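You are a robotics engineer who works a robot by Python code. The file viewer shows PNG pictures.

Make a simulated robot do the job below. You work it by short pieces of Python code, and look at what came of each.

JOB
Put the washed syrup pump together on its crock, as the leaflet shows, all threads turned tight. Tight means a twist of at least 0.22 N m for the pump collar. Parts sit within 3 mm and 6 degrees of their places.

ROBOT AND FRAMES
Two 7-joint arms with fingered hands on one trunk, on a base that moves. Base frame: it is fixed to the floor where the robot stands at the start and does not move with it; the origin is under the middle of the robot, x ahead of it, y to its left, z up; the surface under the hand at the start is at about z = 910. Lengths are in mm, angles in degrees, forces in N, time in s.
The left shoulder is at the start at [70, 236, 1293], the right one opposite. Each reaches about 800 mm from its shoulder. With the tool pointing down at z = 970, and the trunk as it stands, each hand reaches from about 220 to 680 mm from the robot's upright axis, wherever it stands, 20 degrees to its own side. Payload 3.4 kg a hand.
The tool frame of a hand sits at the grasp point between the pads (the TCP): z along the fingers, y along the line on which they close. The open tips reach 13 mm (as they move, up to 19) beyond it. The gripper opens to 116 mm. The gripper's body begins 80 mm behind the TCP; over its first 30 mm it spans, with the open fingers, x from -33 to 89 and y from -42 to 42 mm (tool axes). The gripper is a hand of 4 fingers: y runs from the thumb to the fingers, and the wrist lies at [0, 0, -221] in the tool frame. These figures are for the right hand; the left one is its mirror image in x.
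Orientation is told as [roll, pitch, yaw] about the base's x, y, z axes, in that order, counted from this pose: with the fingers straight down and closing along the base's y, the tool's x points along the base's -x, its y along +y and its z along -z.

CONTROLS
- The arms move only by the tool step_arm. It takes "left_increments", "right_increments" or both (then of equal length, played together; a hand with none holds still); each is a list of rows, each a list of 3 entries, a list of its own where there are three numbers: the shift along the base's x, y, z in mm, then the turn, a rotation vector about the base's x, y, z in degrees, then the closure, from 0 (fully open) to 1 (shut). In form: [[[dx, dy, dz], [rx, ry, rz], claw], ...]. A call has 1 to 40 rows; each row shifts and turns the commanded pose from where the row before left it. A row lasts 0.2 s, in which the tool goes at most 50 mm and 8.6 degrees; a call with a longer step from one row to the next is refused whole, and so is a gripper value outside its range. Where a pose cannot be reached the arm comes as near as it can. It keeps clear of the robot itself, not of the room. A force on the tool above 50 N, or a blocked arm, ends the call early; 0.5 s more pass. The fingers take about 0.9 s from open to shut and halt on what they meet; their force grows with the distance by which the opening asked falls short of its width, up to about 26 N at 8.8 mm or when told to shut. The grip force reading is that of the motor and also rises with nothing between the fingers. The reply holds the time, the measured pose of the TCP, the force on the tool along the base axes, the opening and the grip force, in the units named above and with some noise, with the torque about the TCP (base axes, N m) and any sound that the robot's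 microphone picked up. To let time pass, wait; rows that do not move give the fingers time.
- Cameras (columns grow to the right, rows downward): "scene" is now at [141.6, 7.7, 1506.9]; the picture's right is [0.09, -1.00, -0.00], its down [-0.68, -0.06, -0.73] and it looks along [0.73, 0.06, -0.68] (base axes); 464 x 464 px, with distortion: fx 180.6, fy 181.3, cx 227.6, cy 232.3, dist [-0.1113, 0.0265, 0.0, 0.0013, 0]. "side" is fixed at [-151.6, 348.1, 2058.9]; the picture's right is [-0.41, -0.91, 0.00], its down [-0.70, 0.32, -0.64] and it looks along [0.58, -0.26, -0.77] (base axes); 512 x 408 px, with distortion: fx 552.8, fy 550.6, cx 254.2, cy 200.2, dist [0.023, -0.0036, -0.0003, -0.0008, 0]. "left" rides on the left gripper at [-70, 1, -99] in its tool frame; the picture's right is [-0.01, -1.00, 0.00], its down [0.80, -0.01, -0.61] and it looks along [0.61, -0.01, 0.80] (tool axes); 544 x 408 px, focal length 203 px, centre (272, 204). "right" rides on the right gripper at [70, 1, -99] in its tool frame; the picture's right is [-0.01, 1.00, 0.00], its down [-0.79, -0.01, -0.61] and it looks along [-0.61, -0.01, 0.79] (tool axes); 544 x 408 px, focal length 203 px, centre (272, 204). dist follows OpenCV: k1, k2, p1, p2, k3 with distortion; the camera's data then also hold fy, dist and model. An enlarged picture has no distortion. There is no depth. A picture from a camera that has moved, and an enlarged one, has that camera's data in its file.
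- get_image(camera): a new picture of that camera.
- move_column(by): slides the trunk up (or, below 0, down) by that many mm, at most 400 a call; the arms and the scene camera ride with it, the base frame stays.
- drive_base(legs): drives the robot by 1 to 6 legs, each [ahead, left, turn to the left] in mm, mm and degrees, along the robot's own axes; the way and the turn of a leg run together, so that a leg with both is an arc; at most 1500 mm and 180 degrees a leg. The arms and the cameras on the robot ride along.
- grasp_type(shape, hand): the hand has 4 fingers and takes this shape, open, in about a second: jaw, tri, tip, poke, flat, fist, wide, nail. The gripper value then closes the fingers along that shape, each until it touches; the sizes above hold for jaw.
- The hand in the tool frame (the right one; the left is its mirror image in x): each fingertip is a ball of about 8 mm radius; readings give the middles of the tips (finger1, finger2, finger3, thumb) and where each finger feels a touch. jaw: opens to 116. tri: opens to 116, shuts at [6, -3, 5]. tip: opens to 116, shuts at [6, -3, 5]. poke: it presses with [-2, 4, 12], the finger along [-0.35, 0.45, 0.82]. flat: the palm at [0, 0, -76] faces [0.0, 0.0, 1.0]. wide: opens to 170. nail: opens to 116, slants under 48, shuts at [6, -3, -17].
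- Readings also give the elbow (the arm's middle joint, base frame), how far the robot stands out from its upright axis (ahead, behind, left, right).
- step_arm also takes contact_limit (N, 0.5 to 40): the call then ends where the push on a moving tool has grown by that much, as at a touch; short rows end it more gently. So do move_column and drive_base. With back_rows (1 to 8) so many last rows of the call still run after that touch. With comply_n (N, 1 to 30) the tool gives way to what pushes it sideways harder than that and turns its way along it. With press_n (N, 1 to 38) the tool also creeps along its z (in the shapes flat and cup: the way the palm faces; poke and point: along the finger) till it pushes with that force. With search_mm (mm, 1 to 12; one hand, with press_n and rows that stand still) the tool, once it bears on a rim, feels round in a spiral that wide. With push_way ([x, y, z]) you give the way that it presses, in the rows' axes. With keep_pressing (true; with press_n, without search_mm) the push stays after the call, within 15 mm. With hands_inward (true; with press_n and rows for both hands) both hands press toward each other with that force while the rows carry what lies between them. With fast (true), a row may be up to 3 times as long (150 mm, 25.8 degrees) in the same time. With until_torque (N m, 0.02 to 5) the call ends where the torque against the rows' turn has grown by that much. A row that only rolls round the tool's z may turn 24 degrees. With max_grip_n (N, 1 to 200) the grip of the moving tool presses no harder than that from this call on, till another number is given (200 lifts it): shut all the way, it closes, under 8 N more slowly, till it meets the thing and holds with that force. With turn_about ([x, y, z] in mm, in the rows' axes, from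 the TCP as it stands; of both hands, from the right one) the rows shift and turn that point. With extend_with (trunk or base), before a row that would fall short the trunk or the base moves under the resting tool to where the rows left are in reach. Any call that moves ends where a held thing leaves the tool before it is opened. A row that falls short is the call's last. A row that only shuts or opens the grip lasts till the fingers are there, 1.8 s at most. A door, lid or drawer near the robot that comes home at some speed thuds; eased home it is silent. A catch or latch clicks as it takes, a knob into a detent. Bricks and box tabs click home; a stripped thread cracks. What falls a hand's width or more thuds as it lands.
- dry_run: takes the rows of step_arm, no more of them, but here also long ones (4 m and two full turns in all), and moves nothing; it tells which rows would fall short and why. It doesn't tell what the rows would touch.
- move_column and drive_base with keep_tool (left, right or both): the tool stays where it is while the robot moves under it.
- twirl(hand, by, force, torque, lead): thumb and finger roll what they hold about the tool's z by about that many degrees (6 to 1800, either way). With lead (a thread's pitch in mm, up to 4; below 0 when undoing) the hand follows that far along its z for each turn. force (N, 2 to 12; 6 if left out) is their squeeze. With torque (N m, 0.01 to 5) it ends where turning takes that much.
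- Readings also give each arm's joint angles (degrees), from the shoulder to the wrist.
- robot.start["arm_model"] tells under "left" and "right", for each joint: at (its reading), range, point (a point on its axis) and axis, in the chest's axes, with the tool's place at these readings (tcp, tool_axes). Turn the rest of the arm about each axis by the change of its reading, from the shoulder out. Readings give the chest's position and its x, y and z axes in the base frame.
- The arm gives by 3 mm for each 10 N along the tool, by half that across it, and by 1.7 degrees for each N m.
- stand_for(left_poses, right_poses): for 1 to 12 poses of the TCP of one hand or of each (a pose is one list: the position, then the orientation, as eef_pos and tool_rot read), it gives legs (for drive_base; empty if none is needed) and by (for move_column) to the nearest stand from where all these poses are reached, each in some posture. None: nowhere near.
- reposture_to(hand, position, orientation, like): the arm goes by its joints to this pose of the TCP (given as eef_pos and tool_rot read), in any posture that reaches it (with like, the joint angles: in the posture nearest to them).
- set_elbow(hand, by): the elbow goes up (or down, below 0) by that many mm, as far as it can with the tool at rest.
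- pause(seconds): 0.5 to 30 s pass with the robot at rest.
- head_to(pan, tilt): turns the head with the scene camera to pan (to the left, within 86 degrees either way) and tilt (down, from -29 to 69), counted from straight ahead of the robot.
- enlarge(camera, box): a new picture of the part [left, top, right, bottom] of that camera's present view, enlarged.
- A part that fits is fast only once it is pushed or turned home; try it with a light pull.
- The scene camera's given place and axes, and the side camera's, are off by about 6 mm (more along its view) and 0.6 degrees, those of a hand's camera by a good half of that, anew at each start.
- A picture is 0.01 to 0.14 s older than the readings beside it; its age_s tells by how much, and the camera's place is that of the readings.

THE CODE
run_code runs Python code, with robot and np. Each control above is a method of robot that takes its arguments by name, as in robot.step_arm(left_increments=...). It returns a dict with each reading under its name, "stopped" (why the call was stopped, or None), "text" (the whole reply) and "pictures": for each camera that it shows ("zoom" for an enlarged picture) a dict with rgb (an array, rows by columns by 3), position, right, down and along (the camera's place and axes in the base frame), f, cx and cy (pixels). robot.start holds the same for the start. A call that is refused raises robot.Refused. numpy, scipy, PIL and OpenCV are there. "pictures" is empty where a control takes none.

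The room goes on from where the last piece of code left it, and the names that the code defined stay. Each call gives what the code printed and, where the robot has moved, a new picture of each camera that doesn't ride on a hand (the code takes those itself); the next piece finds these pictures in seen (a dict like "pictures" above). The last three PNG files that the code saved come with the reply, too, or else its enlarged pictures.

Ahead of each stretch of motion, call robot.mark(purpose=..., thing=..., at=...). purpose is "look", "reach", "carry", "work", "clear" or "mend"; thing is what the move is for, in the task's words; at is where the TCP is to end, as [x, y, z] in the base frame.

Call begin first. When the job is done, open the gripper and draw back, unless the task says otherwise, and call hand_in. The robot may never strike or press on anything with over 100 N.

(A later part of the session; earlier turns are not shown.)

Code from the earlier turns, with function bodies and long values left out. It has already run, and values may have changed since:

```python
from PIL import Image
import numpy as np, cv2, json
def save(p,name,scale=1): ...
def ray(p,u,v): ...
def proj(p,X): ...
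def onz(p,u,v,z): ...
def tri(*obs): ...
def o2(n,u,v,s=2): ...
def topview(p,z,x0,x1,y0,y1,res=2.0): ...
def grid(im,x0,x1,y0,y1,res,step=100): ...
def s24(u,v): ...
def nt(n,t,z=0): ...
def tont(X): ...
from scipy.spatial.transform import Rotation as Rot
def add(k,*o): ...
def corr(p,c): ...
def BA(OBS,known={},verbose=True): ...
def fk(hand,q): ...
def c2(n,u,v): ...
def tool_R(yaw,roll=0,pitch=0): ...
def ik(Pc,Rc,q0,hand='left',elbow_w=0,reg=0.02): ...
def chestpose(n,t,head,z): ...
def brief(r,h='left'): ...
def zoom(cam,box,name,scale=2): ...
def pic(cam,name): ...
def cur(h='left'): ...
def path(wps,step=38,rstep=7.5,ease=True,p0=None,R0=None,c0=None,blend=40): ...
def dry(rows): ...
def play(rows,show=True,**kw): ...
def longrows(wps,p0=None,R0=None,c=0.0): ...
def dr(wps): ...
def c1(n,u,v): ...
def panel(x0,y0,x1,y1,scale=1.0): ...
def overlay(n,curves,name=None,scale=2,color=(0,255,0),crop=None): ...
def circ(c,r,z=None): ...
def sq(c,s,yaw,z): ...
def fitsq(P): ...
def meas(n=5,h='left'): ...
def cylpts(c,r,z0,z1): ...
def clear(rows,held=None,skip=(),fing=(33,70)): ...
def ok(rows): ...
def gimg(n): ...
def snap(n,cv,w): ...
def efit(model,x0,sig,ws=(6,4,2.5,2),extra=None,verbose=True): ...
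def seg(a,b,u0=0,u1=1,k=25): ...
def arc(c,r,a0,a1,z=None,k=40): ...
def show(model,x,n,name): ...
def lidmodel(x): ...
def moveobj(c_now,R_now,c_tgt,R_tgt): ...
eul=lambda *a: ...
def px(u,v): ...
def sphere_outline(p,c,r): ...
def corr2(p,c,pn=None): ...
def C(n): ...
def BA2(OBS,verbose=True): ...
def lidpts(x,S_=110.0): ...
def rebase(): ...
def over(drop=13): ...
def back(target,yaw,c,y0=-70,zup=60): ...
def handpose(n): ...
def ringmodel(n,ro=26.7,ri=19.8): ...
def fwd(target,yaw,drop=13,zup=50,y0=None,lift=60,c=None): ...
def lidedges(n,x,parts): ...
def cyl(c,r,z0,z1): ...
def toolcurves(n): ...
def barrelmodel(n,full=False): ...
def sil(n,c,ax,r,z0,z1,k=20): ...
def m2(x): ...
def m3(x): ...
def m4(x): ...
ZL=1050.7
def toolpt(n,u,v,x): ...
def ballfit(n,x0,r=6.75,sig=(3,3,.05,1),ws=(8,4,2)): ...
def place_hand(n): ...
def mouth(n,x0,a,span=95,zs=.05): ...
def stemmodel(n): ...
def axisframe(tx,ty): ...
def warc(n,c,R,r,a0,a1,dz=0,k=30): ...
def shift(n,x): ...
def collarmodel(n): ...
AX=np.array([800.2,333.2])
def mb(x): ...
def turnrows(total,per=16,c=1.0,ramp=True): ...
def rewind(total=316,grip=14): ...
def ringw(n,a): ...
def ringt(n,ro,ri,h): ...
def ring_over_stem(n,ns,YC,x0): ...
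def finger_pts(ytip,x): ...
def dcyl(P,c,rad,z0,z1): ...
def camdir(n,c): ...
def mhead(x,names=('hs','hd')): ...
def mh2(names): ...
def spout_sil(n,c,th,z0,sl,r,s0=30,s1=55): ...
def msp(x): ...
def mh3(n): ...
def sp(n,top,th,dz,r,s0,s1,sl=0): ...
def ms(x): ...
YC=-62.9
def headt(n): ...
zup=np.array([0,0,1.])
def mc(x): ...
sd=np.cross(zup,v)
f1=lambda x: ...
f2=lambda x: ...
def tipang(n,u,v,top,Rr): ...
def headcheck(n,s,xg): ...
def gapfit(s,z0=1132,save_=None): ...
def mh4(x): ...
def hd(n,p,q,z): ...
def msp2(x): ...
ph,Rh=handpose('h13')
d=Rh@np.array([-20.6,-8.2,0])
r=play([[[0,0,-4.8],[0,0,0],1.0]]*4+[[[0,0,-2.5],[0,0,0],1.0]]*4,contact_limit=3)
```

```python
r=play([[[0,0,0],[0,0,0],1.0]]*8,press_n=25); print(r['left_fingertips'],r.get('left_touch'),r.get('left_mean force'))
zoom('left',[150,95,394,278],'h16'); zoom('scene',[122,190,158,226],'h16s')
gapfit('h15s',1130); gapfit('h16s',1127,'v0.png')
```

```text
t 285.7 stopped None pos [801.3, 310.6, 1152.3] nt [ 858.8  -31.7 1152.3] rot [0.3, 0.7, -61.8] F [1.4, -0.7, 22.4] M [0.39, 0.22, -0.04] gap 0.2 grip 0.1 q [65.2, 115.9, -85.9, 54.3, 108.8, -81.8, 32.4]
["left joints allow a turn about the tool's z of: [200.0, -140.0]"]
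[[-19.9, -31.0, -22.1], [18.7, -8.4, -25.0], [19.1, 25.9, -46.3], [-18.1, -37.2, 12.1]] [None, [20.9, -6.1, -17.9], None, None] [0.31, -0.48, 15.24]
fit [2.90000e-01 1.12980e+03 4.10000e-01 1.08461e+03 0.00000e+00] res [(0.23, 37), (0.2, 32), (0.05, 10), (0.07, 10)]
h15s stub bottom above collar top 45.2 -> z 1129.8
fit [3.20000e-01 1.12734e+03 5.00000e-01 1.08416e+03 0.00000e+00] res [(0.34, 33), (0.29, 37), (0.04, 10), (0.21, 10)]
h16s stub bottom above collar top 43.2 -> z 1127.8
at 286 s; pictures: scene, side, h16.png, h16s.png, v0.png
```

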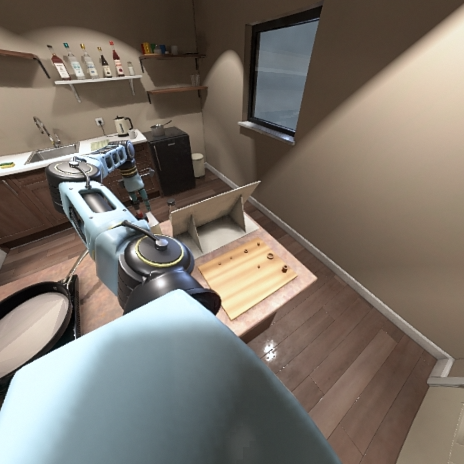

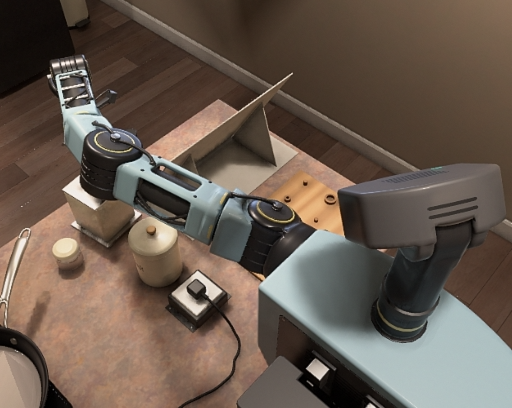

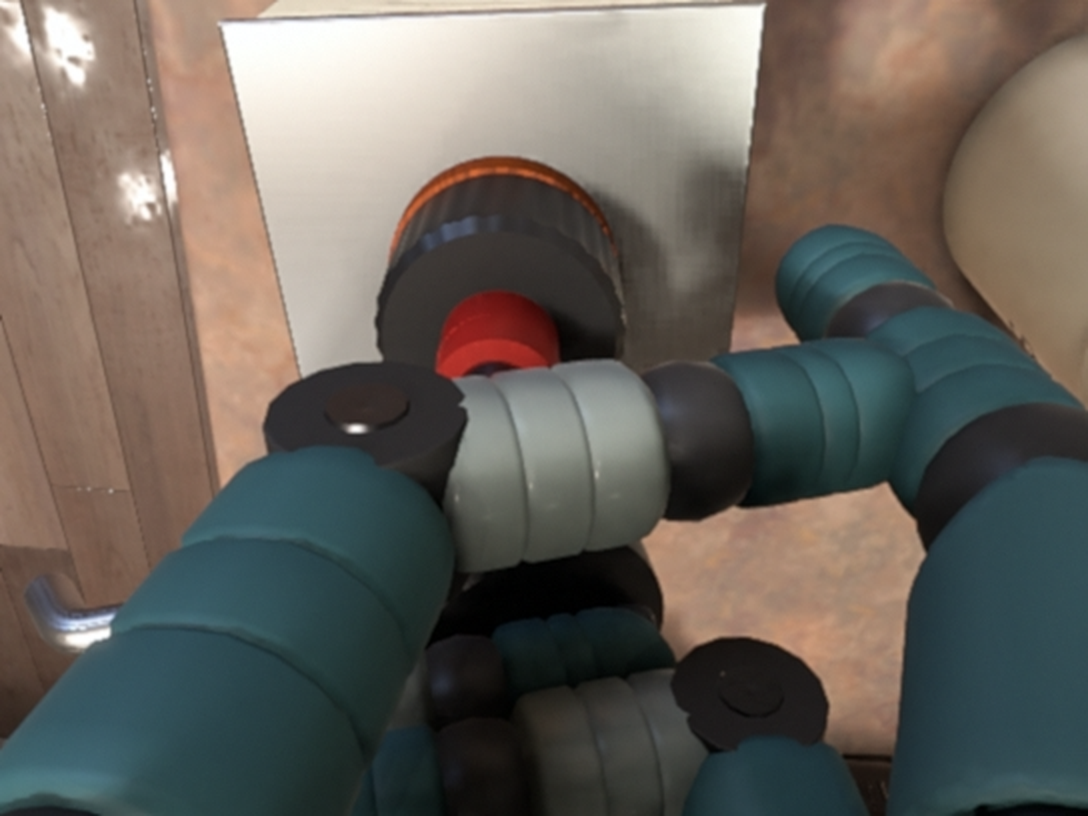

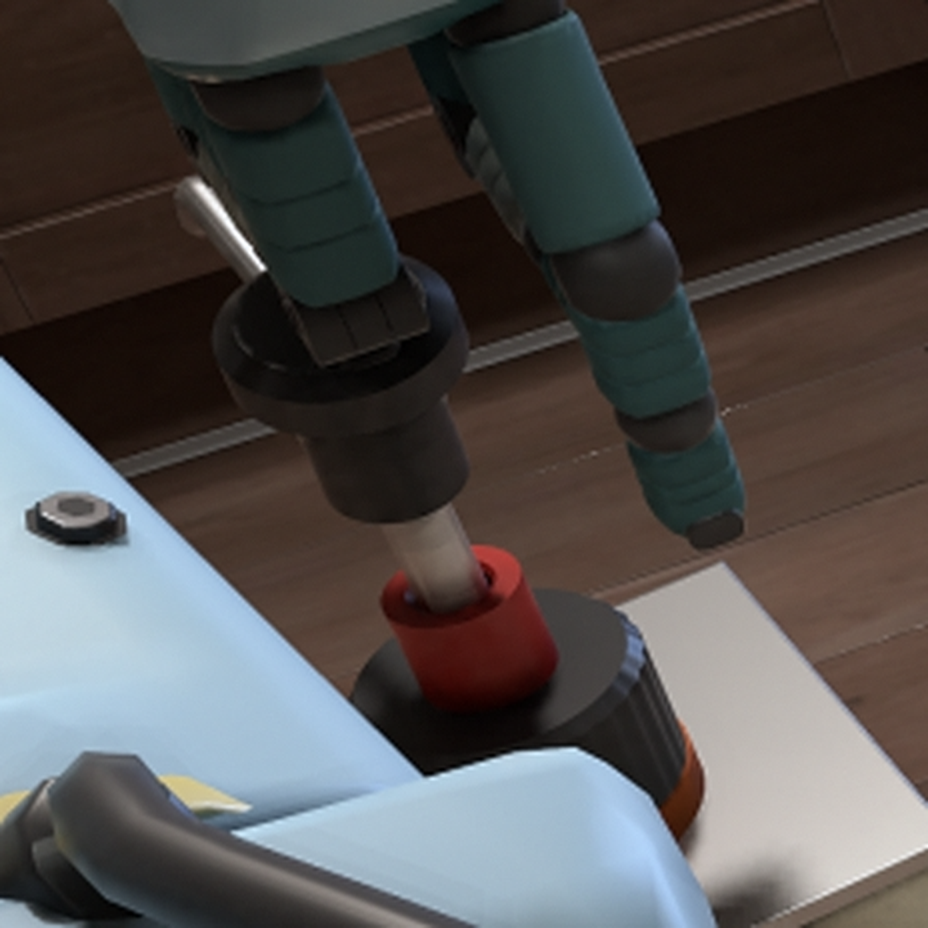

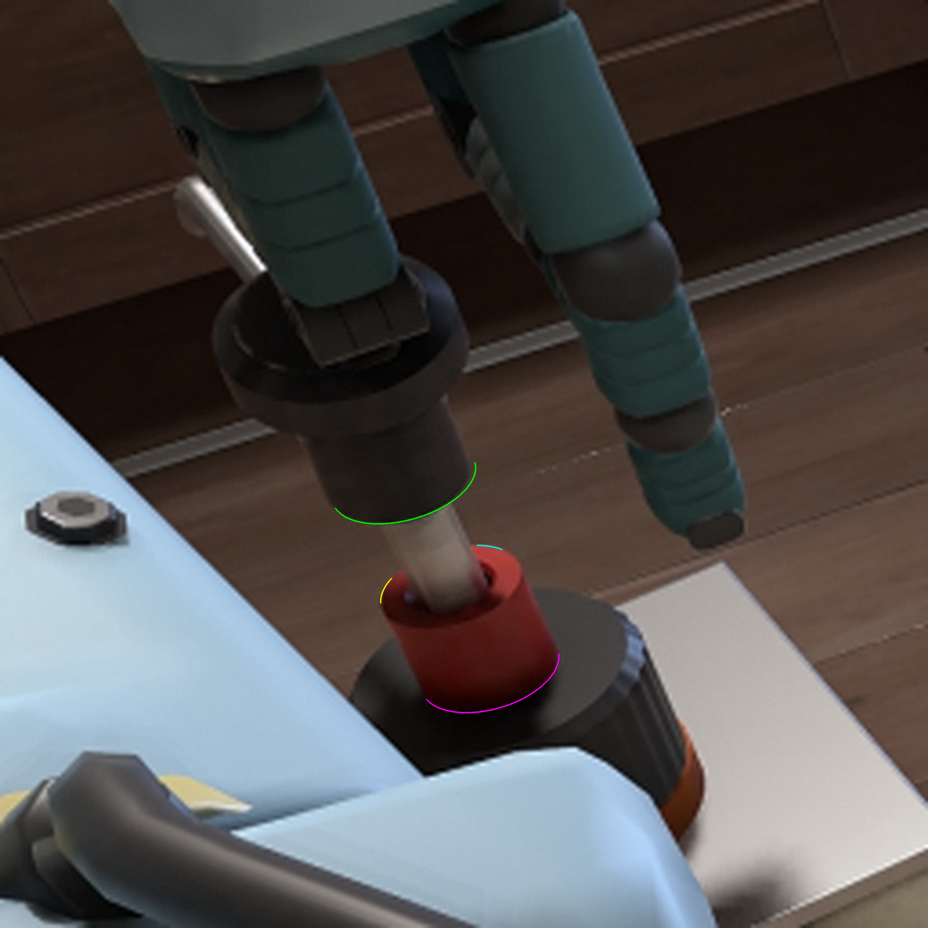

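```python
dn=np.array([np.cos(np.radians(30)),np.sin(np.radians(30)),0])
r=play([[[0,0,8],[0,0,0],1.0],[[0,0,8],[0,0,0],1.0],[[float(dn[0]*7),float(dn[1]*7),2],[0,0,0],1.0]]); print(r['left_fingertips'],r.get('left_touch'))
zoom('left',[150,95,394,278],'h17'); zoom('scene',[122,190,158,226],'h17s')
gapfit('h17s',1128,'v0.png')
```

```text
t 287.0 stopped None pos [808.9, 316.9, 1159.7] nt [ 868.3  -28.9 1159.7] rot [0.0, 0.4, -61.9] F [0.3, 0.4, -0.6] M [-0.02, 0.0, 0.01] gap 0.2 grip 0.0 q [64.5, 114.9, -83.5, 51.1, 108.5, -83.9, 30.7]
["left joints allow a turn about the tool's z of: [200.0, -140.0]"]
[[-19.0, -30.9, -22.0], [19.4, -6.7, -20.6], [18.2, 26.9, -45.3], [-18.0, -37.3, 11.7]] None
fit [2.10000e-01 1.12894e+03 5.50000e-01 1.08431e+03 0.00000e+00] res [(0.33, 35), (0.25, 39), (0.13, 10), (0.03, 10)]
h17s stub bottom above collar top 44.6 -> z 1129.2
at 287 s; pictures: scene, side, h17.png, h17s.png, v0.png
```

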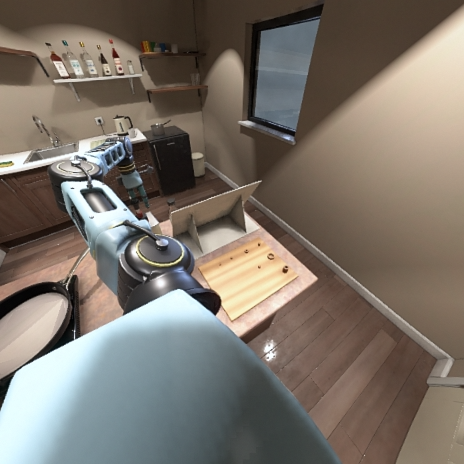

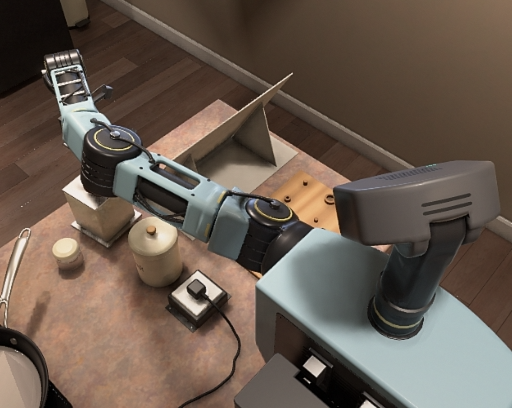

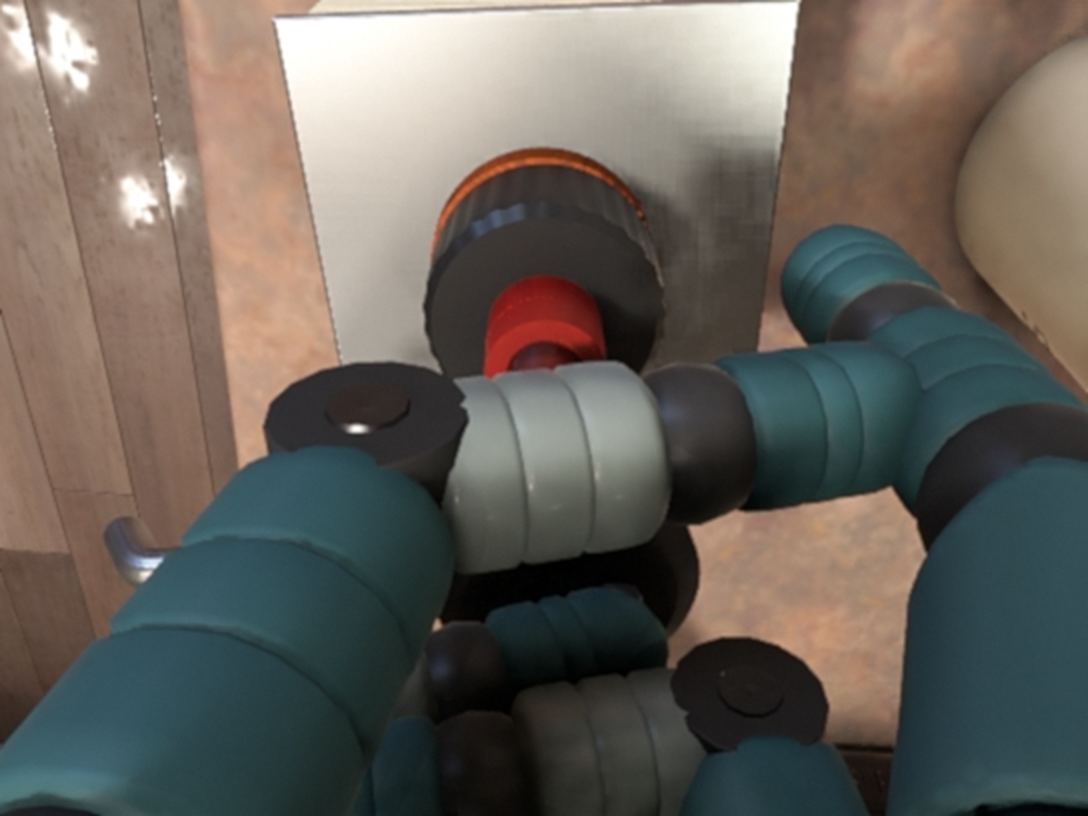

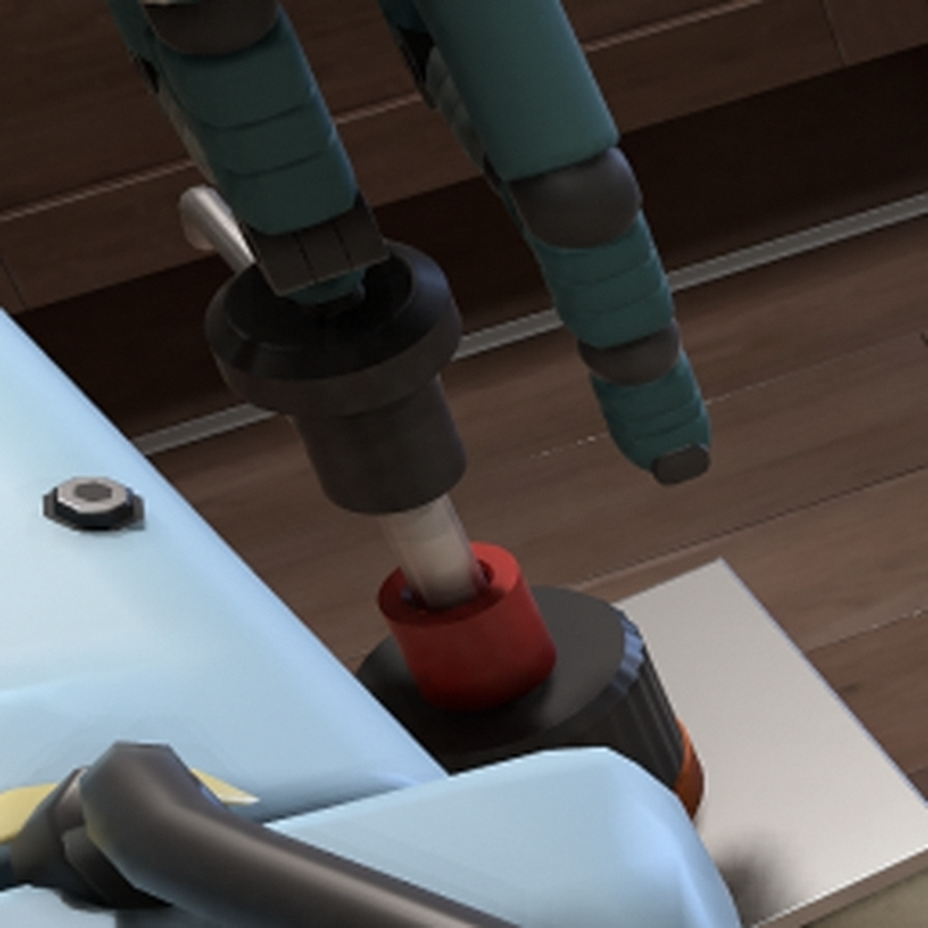

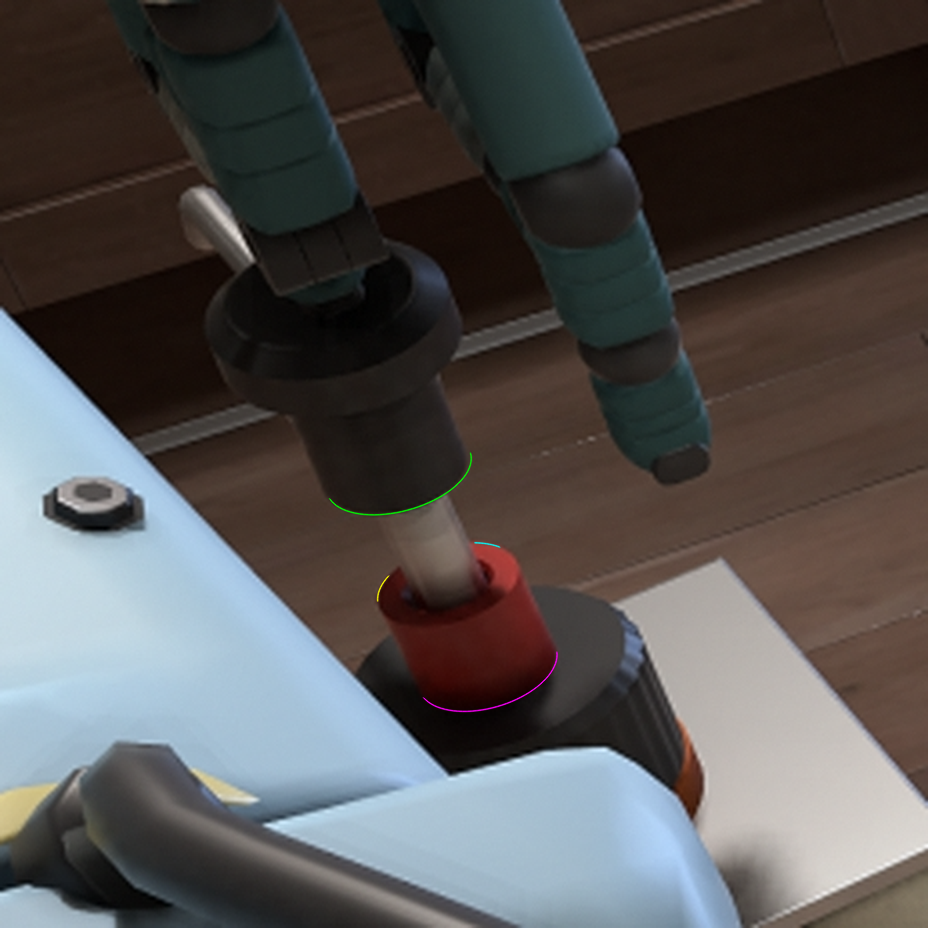

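```python
vd=np.cross(sd,zup)  # away from the scene camera
def tiltfit(s,x0,save_=None):
    base=np.array([AX[0],AX[1],0]); a0=camdir(s,[AX[0],AX[1],1100])
    def frame(x):
        R=Rot.from_rotvec(np.radians(x[2])*sd+np.radians(x[3])*(-vd)).as_matrix()   # x2: lean away from camera, x3: lean to the left
        tip=base+sd*x[0]+np.array([0,0,x[1]+8]); return R,tip-R@np.array([0,0,8.])
    def m(x):
        R,c=frame(x)
        def A(r,a1,a2,z,k=20): return (s,c+arc([0,0,0],r,a0+a1,a0+a2,z,k=k)@R.T)
        o=[A(12,-80,80,0,30),A(19,-85,-50,28.1),A(19,50,85,28.1),A(19,-60,60,36.03),A(19,95,125,36.03),A(19,-125,-95,36.03)]
        o+=sil(s,c,R[:,2],12,3,14)
        d=R@np.array([np.cos(np.radians(x[4])),np.sin(np.radians(x[4])),0])
        o+=[sil(s,c+R[:,2]*19.2,d,3.44,46,58)[0]]
        return o
    x=efit(m,x0,[2,3,5,3,5],ws=(12,8,4,2))
    if save_: overlay(s,[c for _,c in m(x)],save_)
    return x
t15=tiltfit('h15s',[0.3,1130,0,0,35],'v0.png'); t16=tiltfit('h16s',[0.3,1128,-5,0,35],'v1.png'); t17=tiltfit('h17s',[0.3,1129,-2,0,35],'v2.png')
```

```text
fit [ 3.20000e-01  1.13014e+03 -3.67000e+00 -9.40000e-01  3.70600e+01] res [(0.22, 29), (0.51, 12), (0.34, 17), (0.15, 17), (0.15, 20), (0.37, 20), (0.65, 17), (1.55, 13), (0.57, 13)]
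fit [ 6.00000e-01  1.12819e+03 -1.04900e+01 -1.77000e+00  3.02100e+01] res [(0.22, 29), (0.48, 17), (0.46, 19), (0.06, 20), (0.33, 20), (0.58, 20), (0.48, 16), (1.48, 13), (0.45, 15)]
fit [ 3.50000e-01  1.12944e+03 -5.74000e+00 -1.60000e+00  3.67900e+01] res [(0.14, 29), (0.26, 14), (0.46, 19), (0.07, 17), (0.05, 20), (0.26, 20), (0.51, 17), (1.22, 12), (0.2, 10)]
at 287 s; pictures: v0.png, v1.png, v2.png
```

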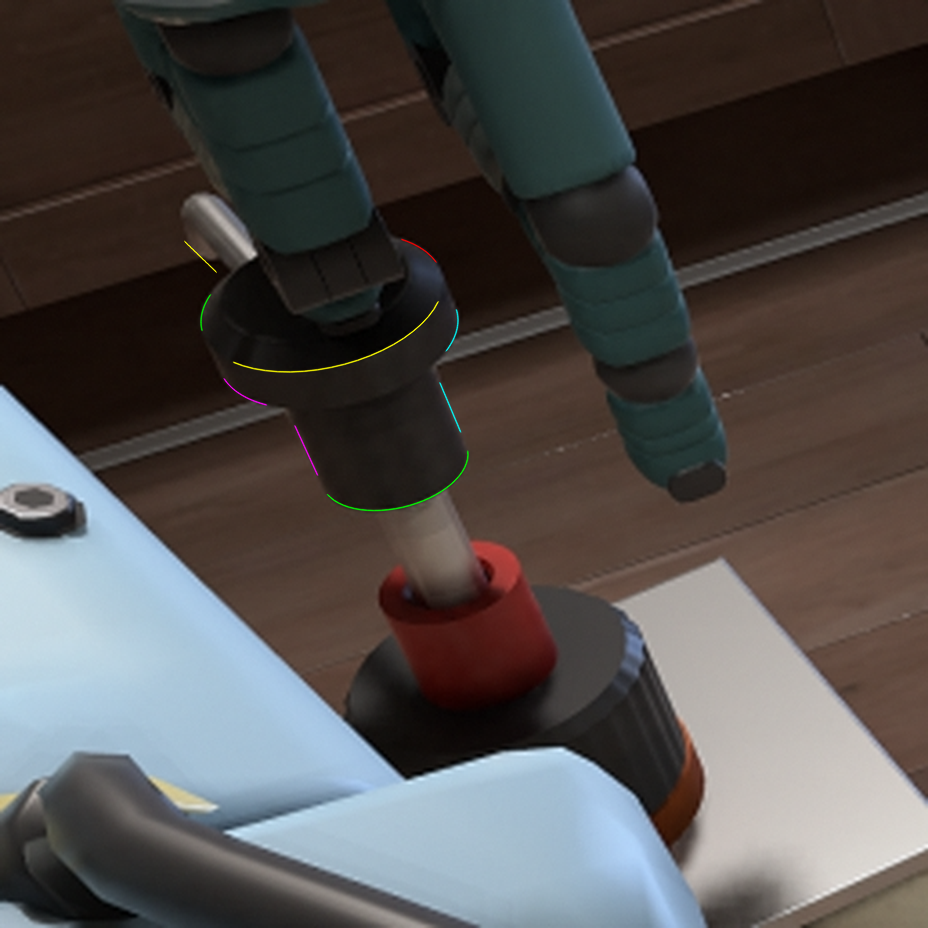

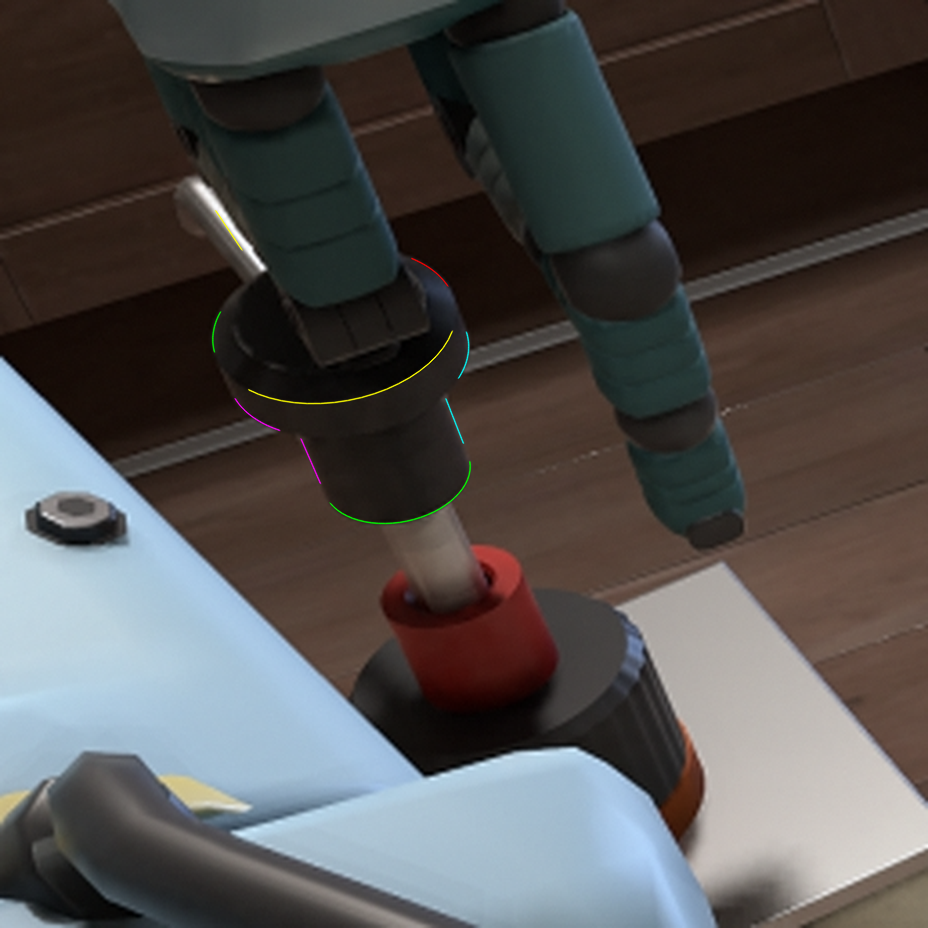

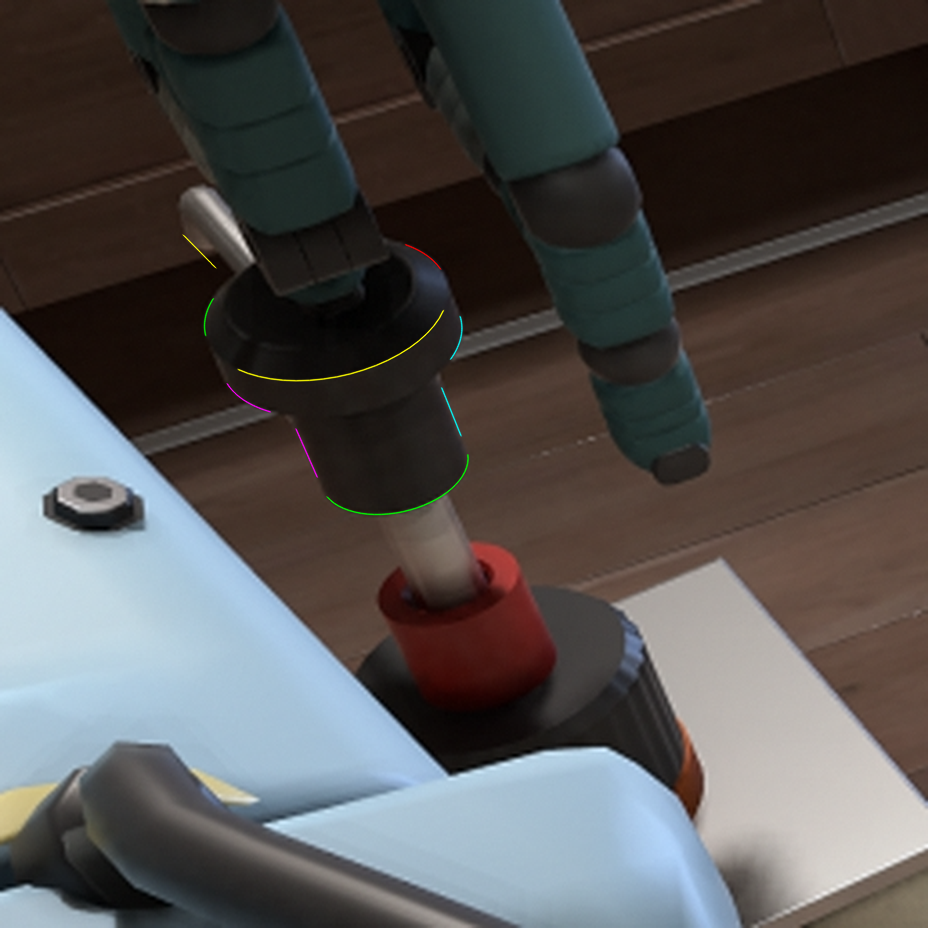

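```python
def tiltfit(s,x0,save_=None,held=False):
    base=np.array([AX[0],AX[1],0]); a0=camdir(s,[AX[0],AX[1],1100])
    def frame(x):
        R=Rot.from_rotvec(np.radians(x[2])*sd+np.radians(x[3])*(-vd)).as_matrix()
        tip=base+sd*x[0]+np.array([0,0,x[1]+8]); return R,tip-R@np.array([0,0,8.])
    def m(x):
        R,c=frame(x)
        def A(r,a1,a2,z,k=20): return (s,c+arc([0,0,0],r,a0+a1,a0+a2,z,k=k)@R.T)
        if held: o=[A(12,-80,80,0,30),A(19,-25,25,36.03),A(19,-25,25,28.1),A(15,150,200,39.1)]
        else: o=[A(12,-80,80,0,30),A(19,-85,-50,28.1),A(19,50,85,28.1),A(19,-60,60,36.03),A(19,95,125,36.03),A(19,-125,-95,36.03)]
        o+=sil(s,c,R[:,2],12,3,12)
        return o
    x=efit(m,x0,[2,3,5,3],ws=(12,8,4,2))
    if save_: overlay(s,[c for _,c in m(x)],save_)
    return x
for s,z in [('h6s',1145),('h7s',1136),('h8s',1132)]: print(s,end=' '); tiltfit(s,[0.3,z,0,0],held=True)
for s,z,l in [('h10s',1130.5,0),('h13s',1130.5,0),('h14s',1130.5,0),('h15s',1130,-3),('h16s',1128,-10),('h17s',1129,-5)]: print(s,end=' '); tiltfit(s,[0.3,z,l,0])
# strip of the pictures for comparison
ims=[Image.open(s+'.png').crop((150,130,620,740)) for s in ['h7s','h8s','h9s','h10s']]
o=Image.new('RGB',(470*4,610)); [o.paste(i,(470*k,0)) for k,i in enumerate(ims)]
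o=Image.fromarray((255*(np.array(o)/255.)**.6).astype(np.uint8)); o.save('v0.png')
ims=[Image.open(s+'.png').crop((150,130,620,740)) for s in ['h10s','h15s','h16s','h17s']]
o=Image.new('RGB',(470*4,610)); [o.paste(i,(470*k,0)) for k,i in enumerate(ims)]
o=Image.fromarray((255*(np.array(o)/255.)**.6).astype(np.uint8)); o.save('v1.png')
```

```text
h6s fit [5.40000e-01 1.14475e+03 3.50000e-01 3.50000e-01] res [(0.25, 27), (0.13, 17), (0.18, 16), (0.23, 20), (0.37, 12), (0.22, 17)]
h7s fit [-7.00000e-02  1.13599e+03  2.90000e-01  4.10000e-01] res [(0.26, 29), (0.1, 16), (0.22, 18), (0.19, 19), (0.52, 15), (0.29, 13)]
h8s fit [5.8000e-01 1.1321e+03 8.4000e-01 9.1000e-01] res [(0.19, 30), (0.09, 18), (0.2, 15), (0.06, 19), (0.42, 13), (1.32, 12)]
h10s fit [ 3.80000e-01  1.13055e+03 -4.80000e-01 -1.73000e+00] res [(0.15, 30), (0.16, 15), (0.21, 18), (0.16, 16), (0.11, 15), (0.75, 6), (0.46, 14), (1.05, 15)]
h13s fit [ 2.3000e-01  1.1307e+03 -6.8000e-01 -1.4500e+00] res [(0.16, 30), (0.51, 14), (0.37, 17), (0.08, 18), (0.39, 5), (0.28, 20), (0.67, 18), (1.56, 16)]
h14s fit [ 3.00000e-01  1.13064e+03 -5.70000e-01 -1.42000e+00] res [(0.16, 30), (0.46, 14), (0.4, 16), (0.06, 16), (0.07, 20), (0.24, 20), (0.71, 16), (1.33, 17)]
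h15s fit [ 3.50000e-01  1.13015e+03 -3.69000e+00 -9.80000e-01] res [(0.22, 29), (0.51, 12), (0.32, 17), (0.14, 17), (0.17, 20), (0.35, 20), (0.49, 16), (1.5, 16)]
h16s fit [ 6.40000e-01  1.12819e+03 -1.04800e+01 -1.84000e+00] res [(0.18, 29), (0.47, 17), (0.48, 19), (0.09, 20), (0.46, 20), (0.56, 20), (0.51, 15), (1.25, 15)]
h17s fit [ 3.50000e-01  1.12945e+03 -5.75000e+00 -1.60000e+00] res [(0.12, 29), (0.26, 14), (0.44, 19), (0.06, 17), (0.13, 20), (0.2, 20), (0.48, 17), (1.24, 16)]
at 287 s; pictures: v0.png, v1.png
```

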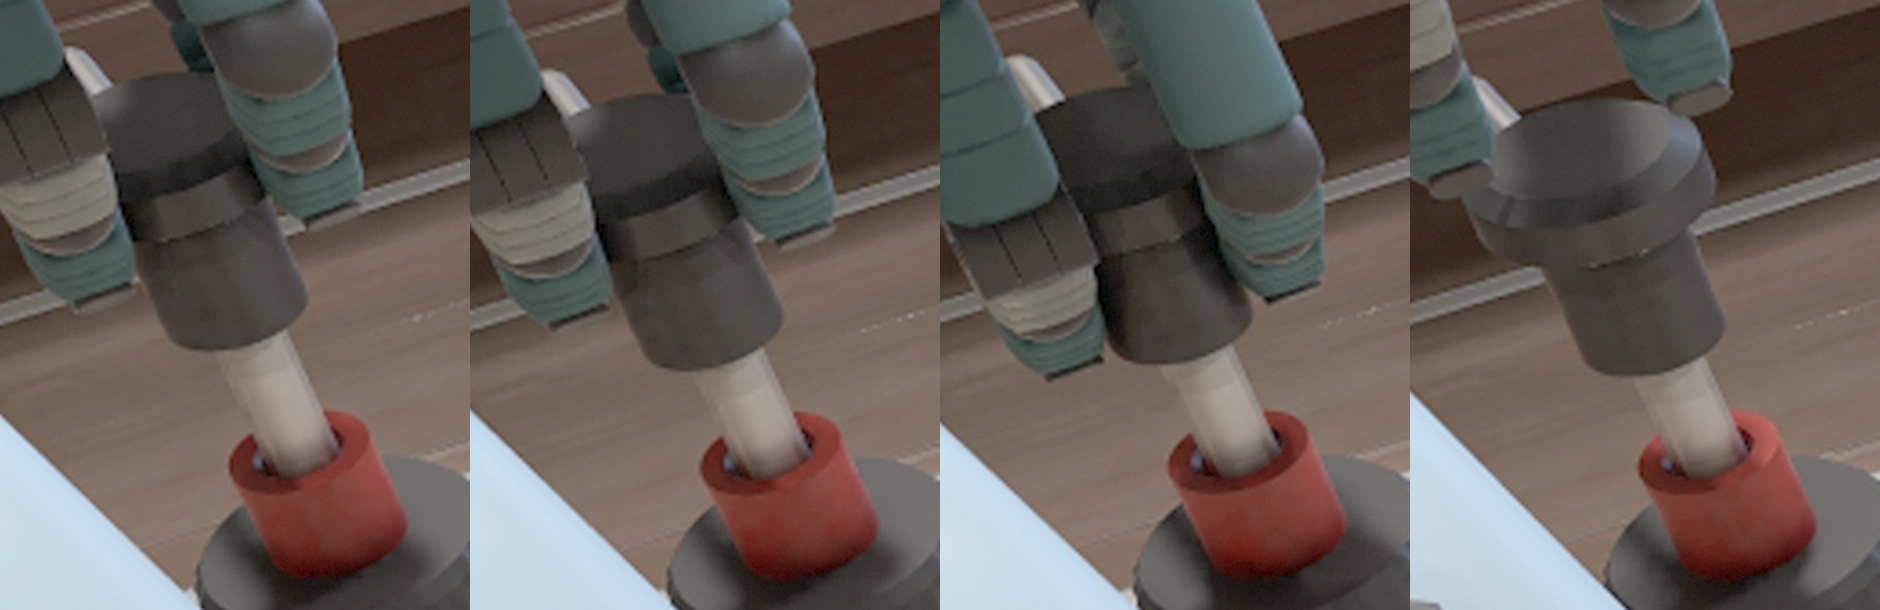

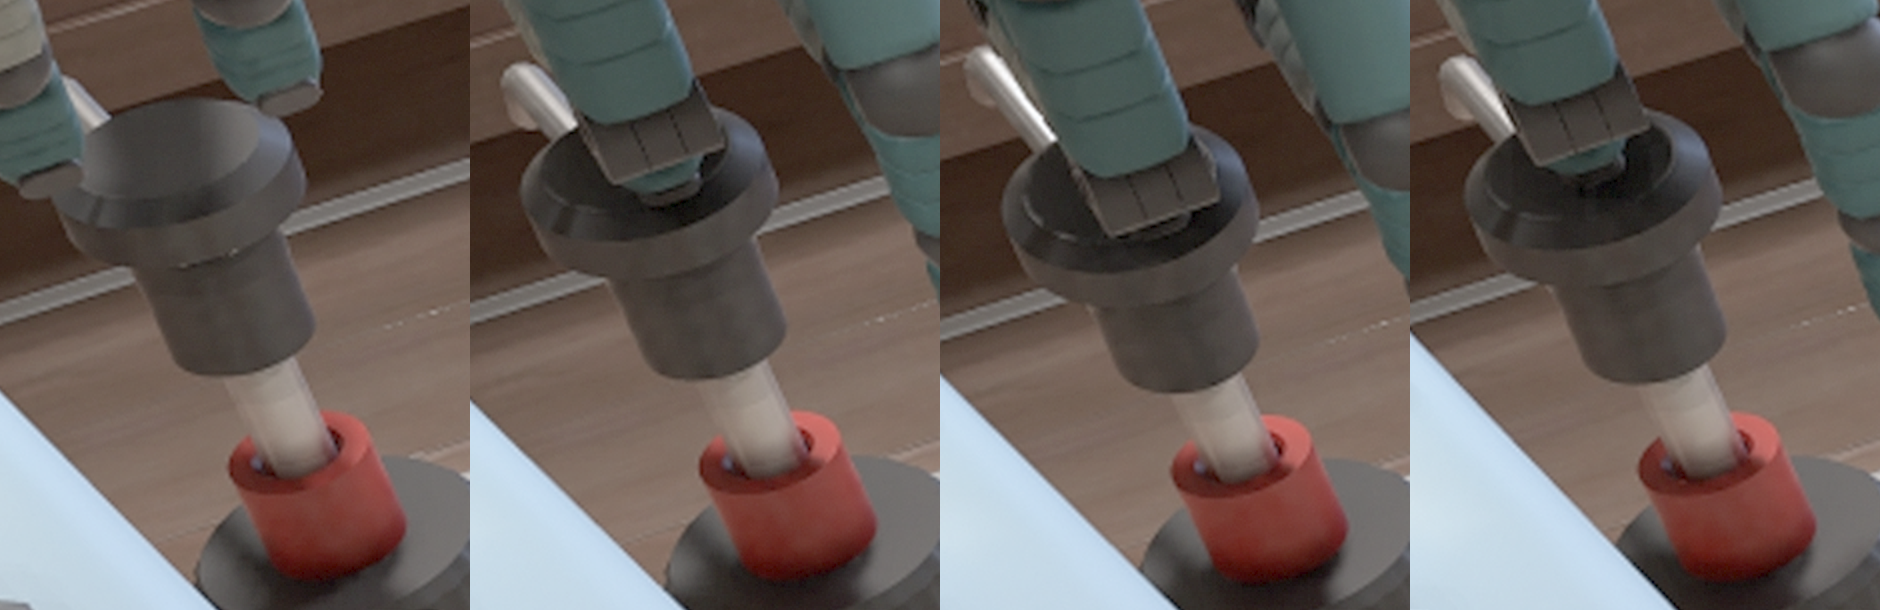

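```python
def headframe(x,base):
    R=Rot.from_rotvec(np.radians(x[2])*sd+np.radians(x[3])*(-vd)).as_matrix()
    tip=np.array([base[0],base[1],x[1]+8]); c=tip-R@np.array([0,0,8.]); return R,c+R[:,2]*39.1
def collarfit(n):
    def mc(x):
        c=np.array([x[0],x[1],0]); return [(n,arc(c,25.6,YC-100,YC+100,1082.8+x[2],k=60)),(n,arc(c,26.2,YC-55,YC+55,ZL+1+x[2]))]
    return efit(mc,[800.8,332.9,0],[3,3,1],ws=(10,6,4,2))
for n,x,uv in [('h13',[.3,1130.6,-.6,-1.5],(140,245)),('h14',[.3,1130.6,-.6,-1.5],(146,426)),('h15',[.3,1130.15,-3.7,-1],(90,519)),('h16',[.6,1128.2,-10.5,-1.8],(42,577)),('h17',[.35,1129.45,-5.75,-1.6],(124,517))]:
    xc=collarfit(n); R,top=headframe(x,xc); top[2]+=xc[2]
    print(n,np.round(tipang(n,uv[0],uv[1],top,R@np.diag([1,-1,-1.])),1))
```

```text
fit [8.0119e+02 3.3349e+02 1.0000e-02] res [(0.37, 24), None]
h13 [34.8 72. ]
fit [801.46 332.57   2.13] res [(0.57, 53), (0.22, 39)]
h14 [35.5 72.2]
fit [800.38 332.54   2.21] res [(0.58, 51), (0.19, 40)]
h15 [35.7 74.3]
fit [801.12 332.58   3.48] res [(0.58, 47), (0.18, 40)]
h16 [37.1 77.2]
fit [801.41 332.21   1.41] res [(0.59, 50), (0.22, 40)]
h17 [35.5 74.7]
at 287 s; pictures: none, as the robot has not moved
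```

```python
dt=np.array([-dn[1],dn[0],0])
sh=[0.6,1.6,1.5,1.2,0.9,0.6,0.4,0.2,0,0,0,0]; ro=[0,0,0,-.5,-.8,-.9,-.9,-.8,-.6,0,0,0]
rows=[[[float(v) for v in dn*a+dt*a*0.08],[0,0,b],1.0] for a,b in zip(sh,ro)]
r=play(rows,press_n=27,turn_about=[-8.3,16.0,12.0]); print(r['left_fingertips'],r.get('left_touch'),r.get('left_mean force'))
zoom('left',[150,95,394,278],'h18'); zoom('scene',[122,190,158,226],'h18s')
t18=tiltfit('h18s',[0.3,1128,0,0],'v0.png'); gapfit('h18s',1128)
```

```text
t 290.1 stopped None pos [807.9, 317.3, 1151.0] nt [ 867.5  -28.1 1151. ] rot [0.1, 0.8, -66.3] F [-1.2, -1.0, 23.6] M [0.34, 0.28, 0.02] gap 0.2 grip 0.0 q [65.7, 112.6, -86.2, 47.9, 108.8, -82.8, 25.0]
["left joints allow a turn about the tool's z of: [190.0, -150.0]", 'heard: snap']
[[-19.0, -30.9, -22.0], [19.3, -8.6, -25.6], [18.9, 26.4, -47.0], [-18.0, -37.3, 11.7]] [None, [17.6, -6.3, -18.9], None, None] [-0.73, -0.98, 24.27]
fit [ 9.3000e-01  1.1273e+03 -6.9900e+00  3.0000e-02] res [(0.17, 29), (0.38, 16), (0.28, 18), (0.12, 20), (0.16, 20), (0.29, 20), (0.46, 19), (1.28, 16)]
fit [7.20000e-01 1.12676e+03 4.60000e-01 1.08433e+03 0.00000e+00] res [(0.36, 38), (0.23, 33), (0.05, 10), (0.02, 10)]
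h18s stub bottom above collar top 42.4 -> z 1127.0
at 290 s; pictures: scene, side, h18.png, h18s.png, v0.png
```

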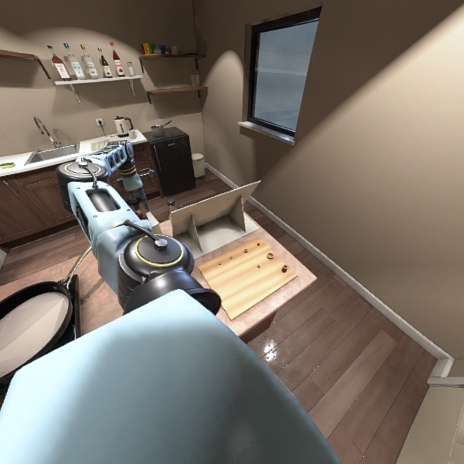

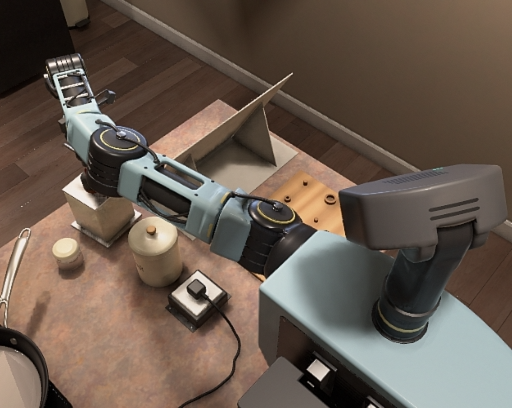

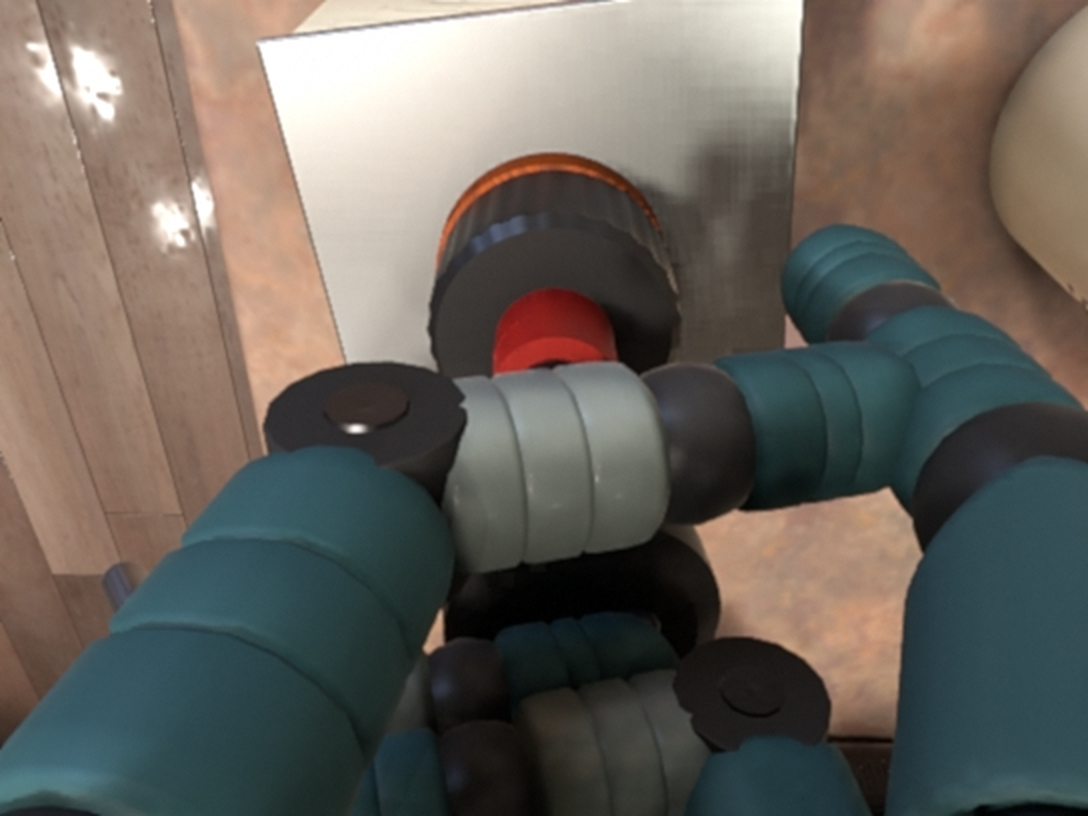

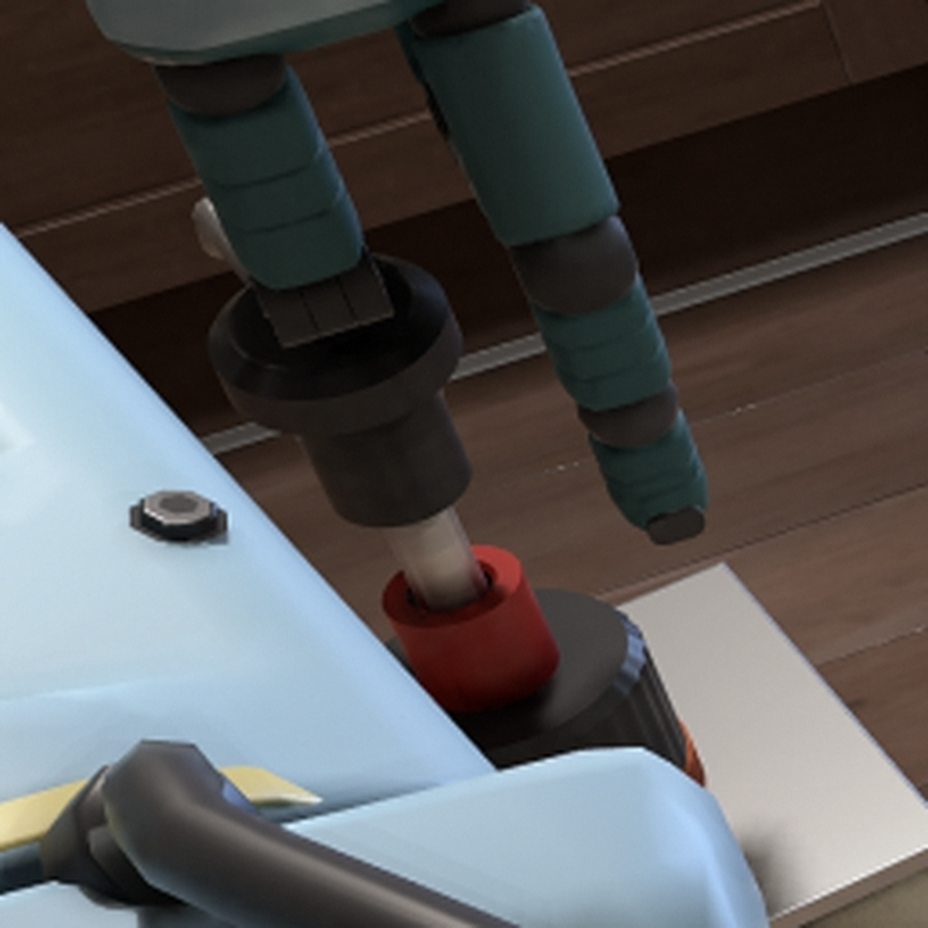

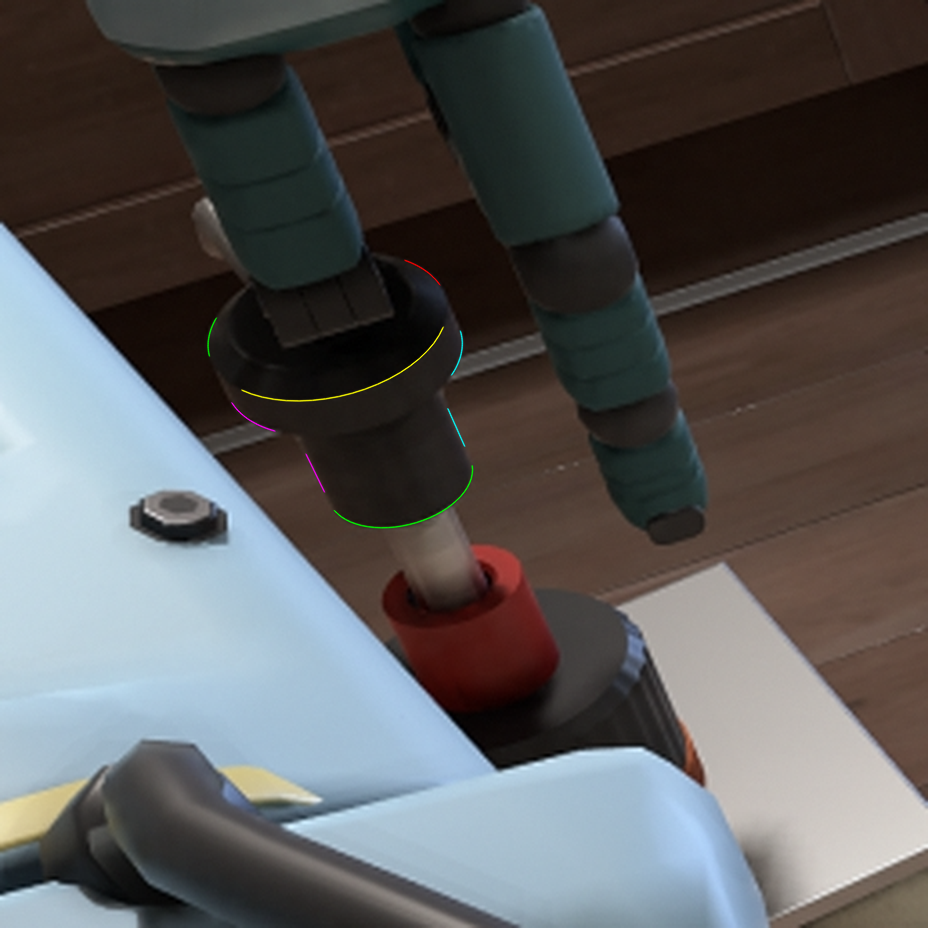

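```python
r=play([[[float(-dn[0]*2),float(-dn[1]*2),10],[0,0,0],1.0],[[float(-dn[0]*2),float(-dn[1]*2),14],[0,0,0],1.0]]); print(r['left_fingertips'],r.get('left_touch'))
zoom('left',[150,95,394,278],'h19'); zoom('scene',[122,190,158,226],'h19s')
t19=tiltfit('h19s',[0.3,1127.5,-2,0],'v0.png'); gapfit('h19s',1127.5)
```

```text
t 291.3 stopped None pos [810.5, 318.4, 1163.9] nt [ 870.3  -28.2 1163.9] rot [-0.1, 0.3, -66.3] F [-0.5, 0.4, 0.0] M [-0.01, 0.0, -0.04] gap 0.2 grip 0.0 q [64.7, 114.5, -82.9, 49.9, 107.9, -84.7, 25.8]
["left joints allow a turn about the tool's z of: [200.0, -150.0]"]
[[-19.0, -30.9, -22.0], [19.3, -6.7, -22.0], [19.6, 26.2, -44.7], [-18.0, -37.3, 11.7]] None
fit [ 5.90000e-01  1.12745e+03 -4.26000e+00 -2.10000e-01] res [(0.23, 30), (0.25, 18), (0.26, 19), (0.06, 17), (0.21, 20), (0.25, 20), (0.69, 20), (1.07, 20)]
fit [5.10000e-01 1.12705e+03 4.30000e-01 1.08471e+03 0.00000e+00] res [(0.34, 39), (0.27, 39), (0.14, 10), (0.03, 10)]
h19s stub bottom above collar top 42.3 -> z 1126.9
at 291 s; pictures: scene, side, h19.png, h19s.png, v0.png
```

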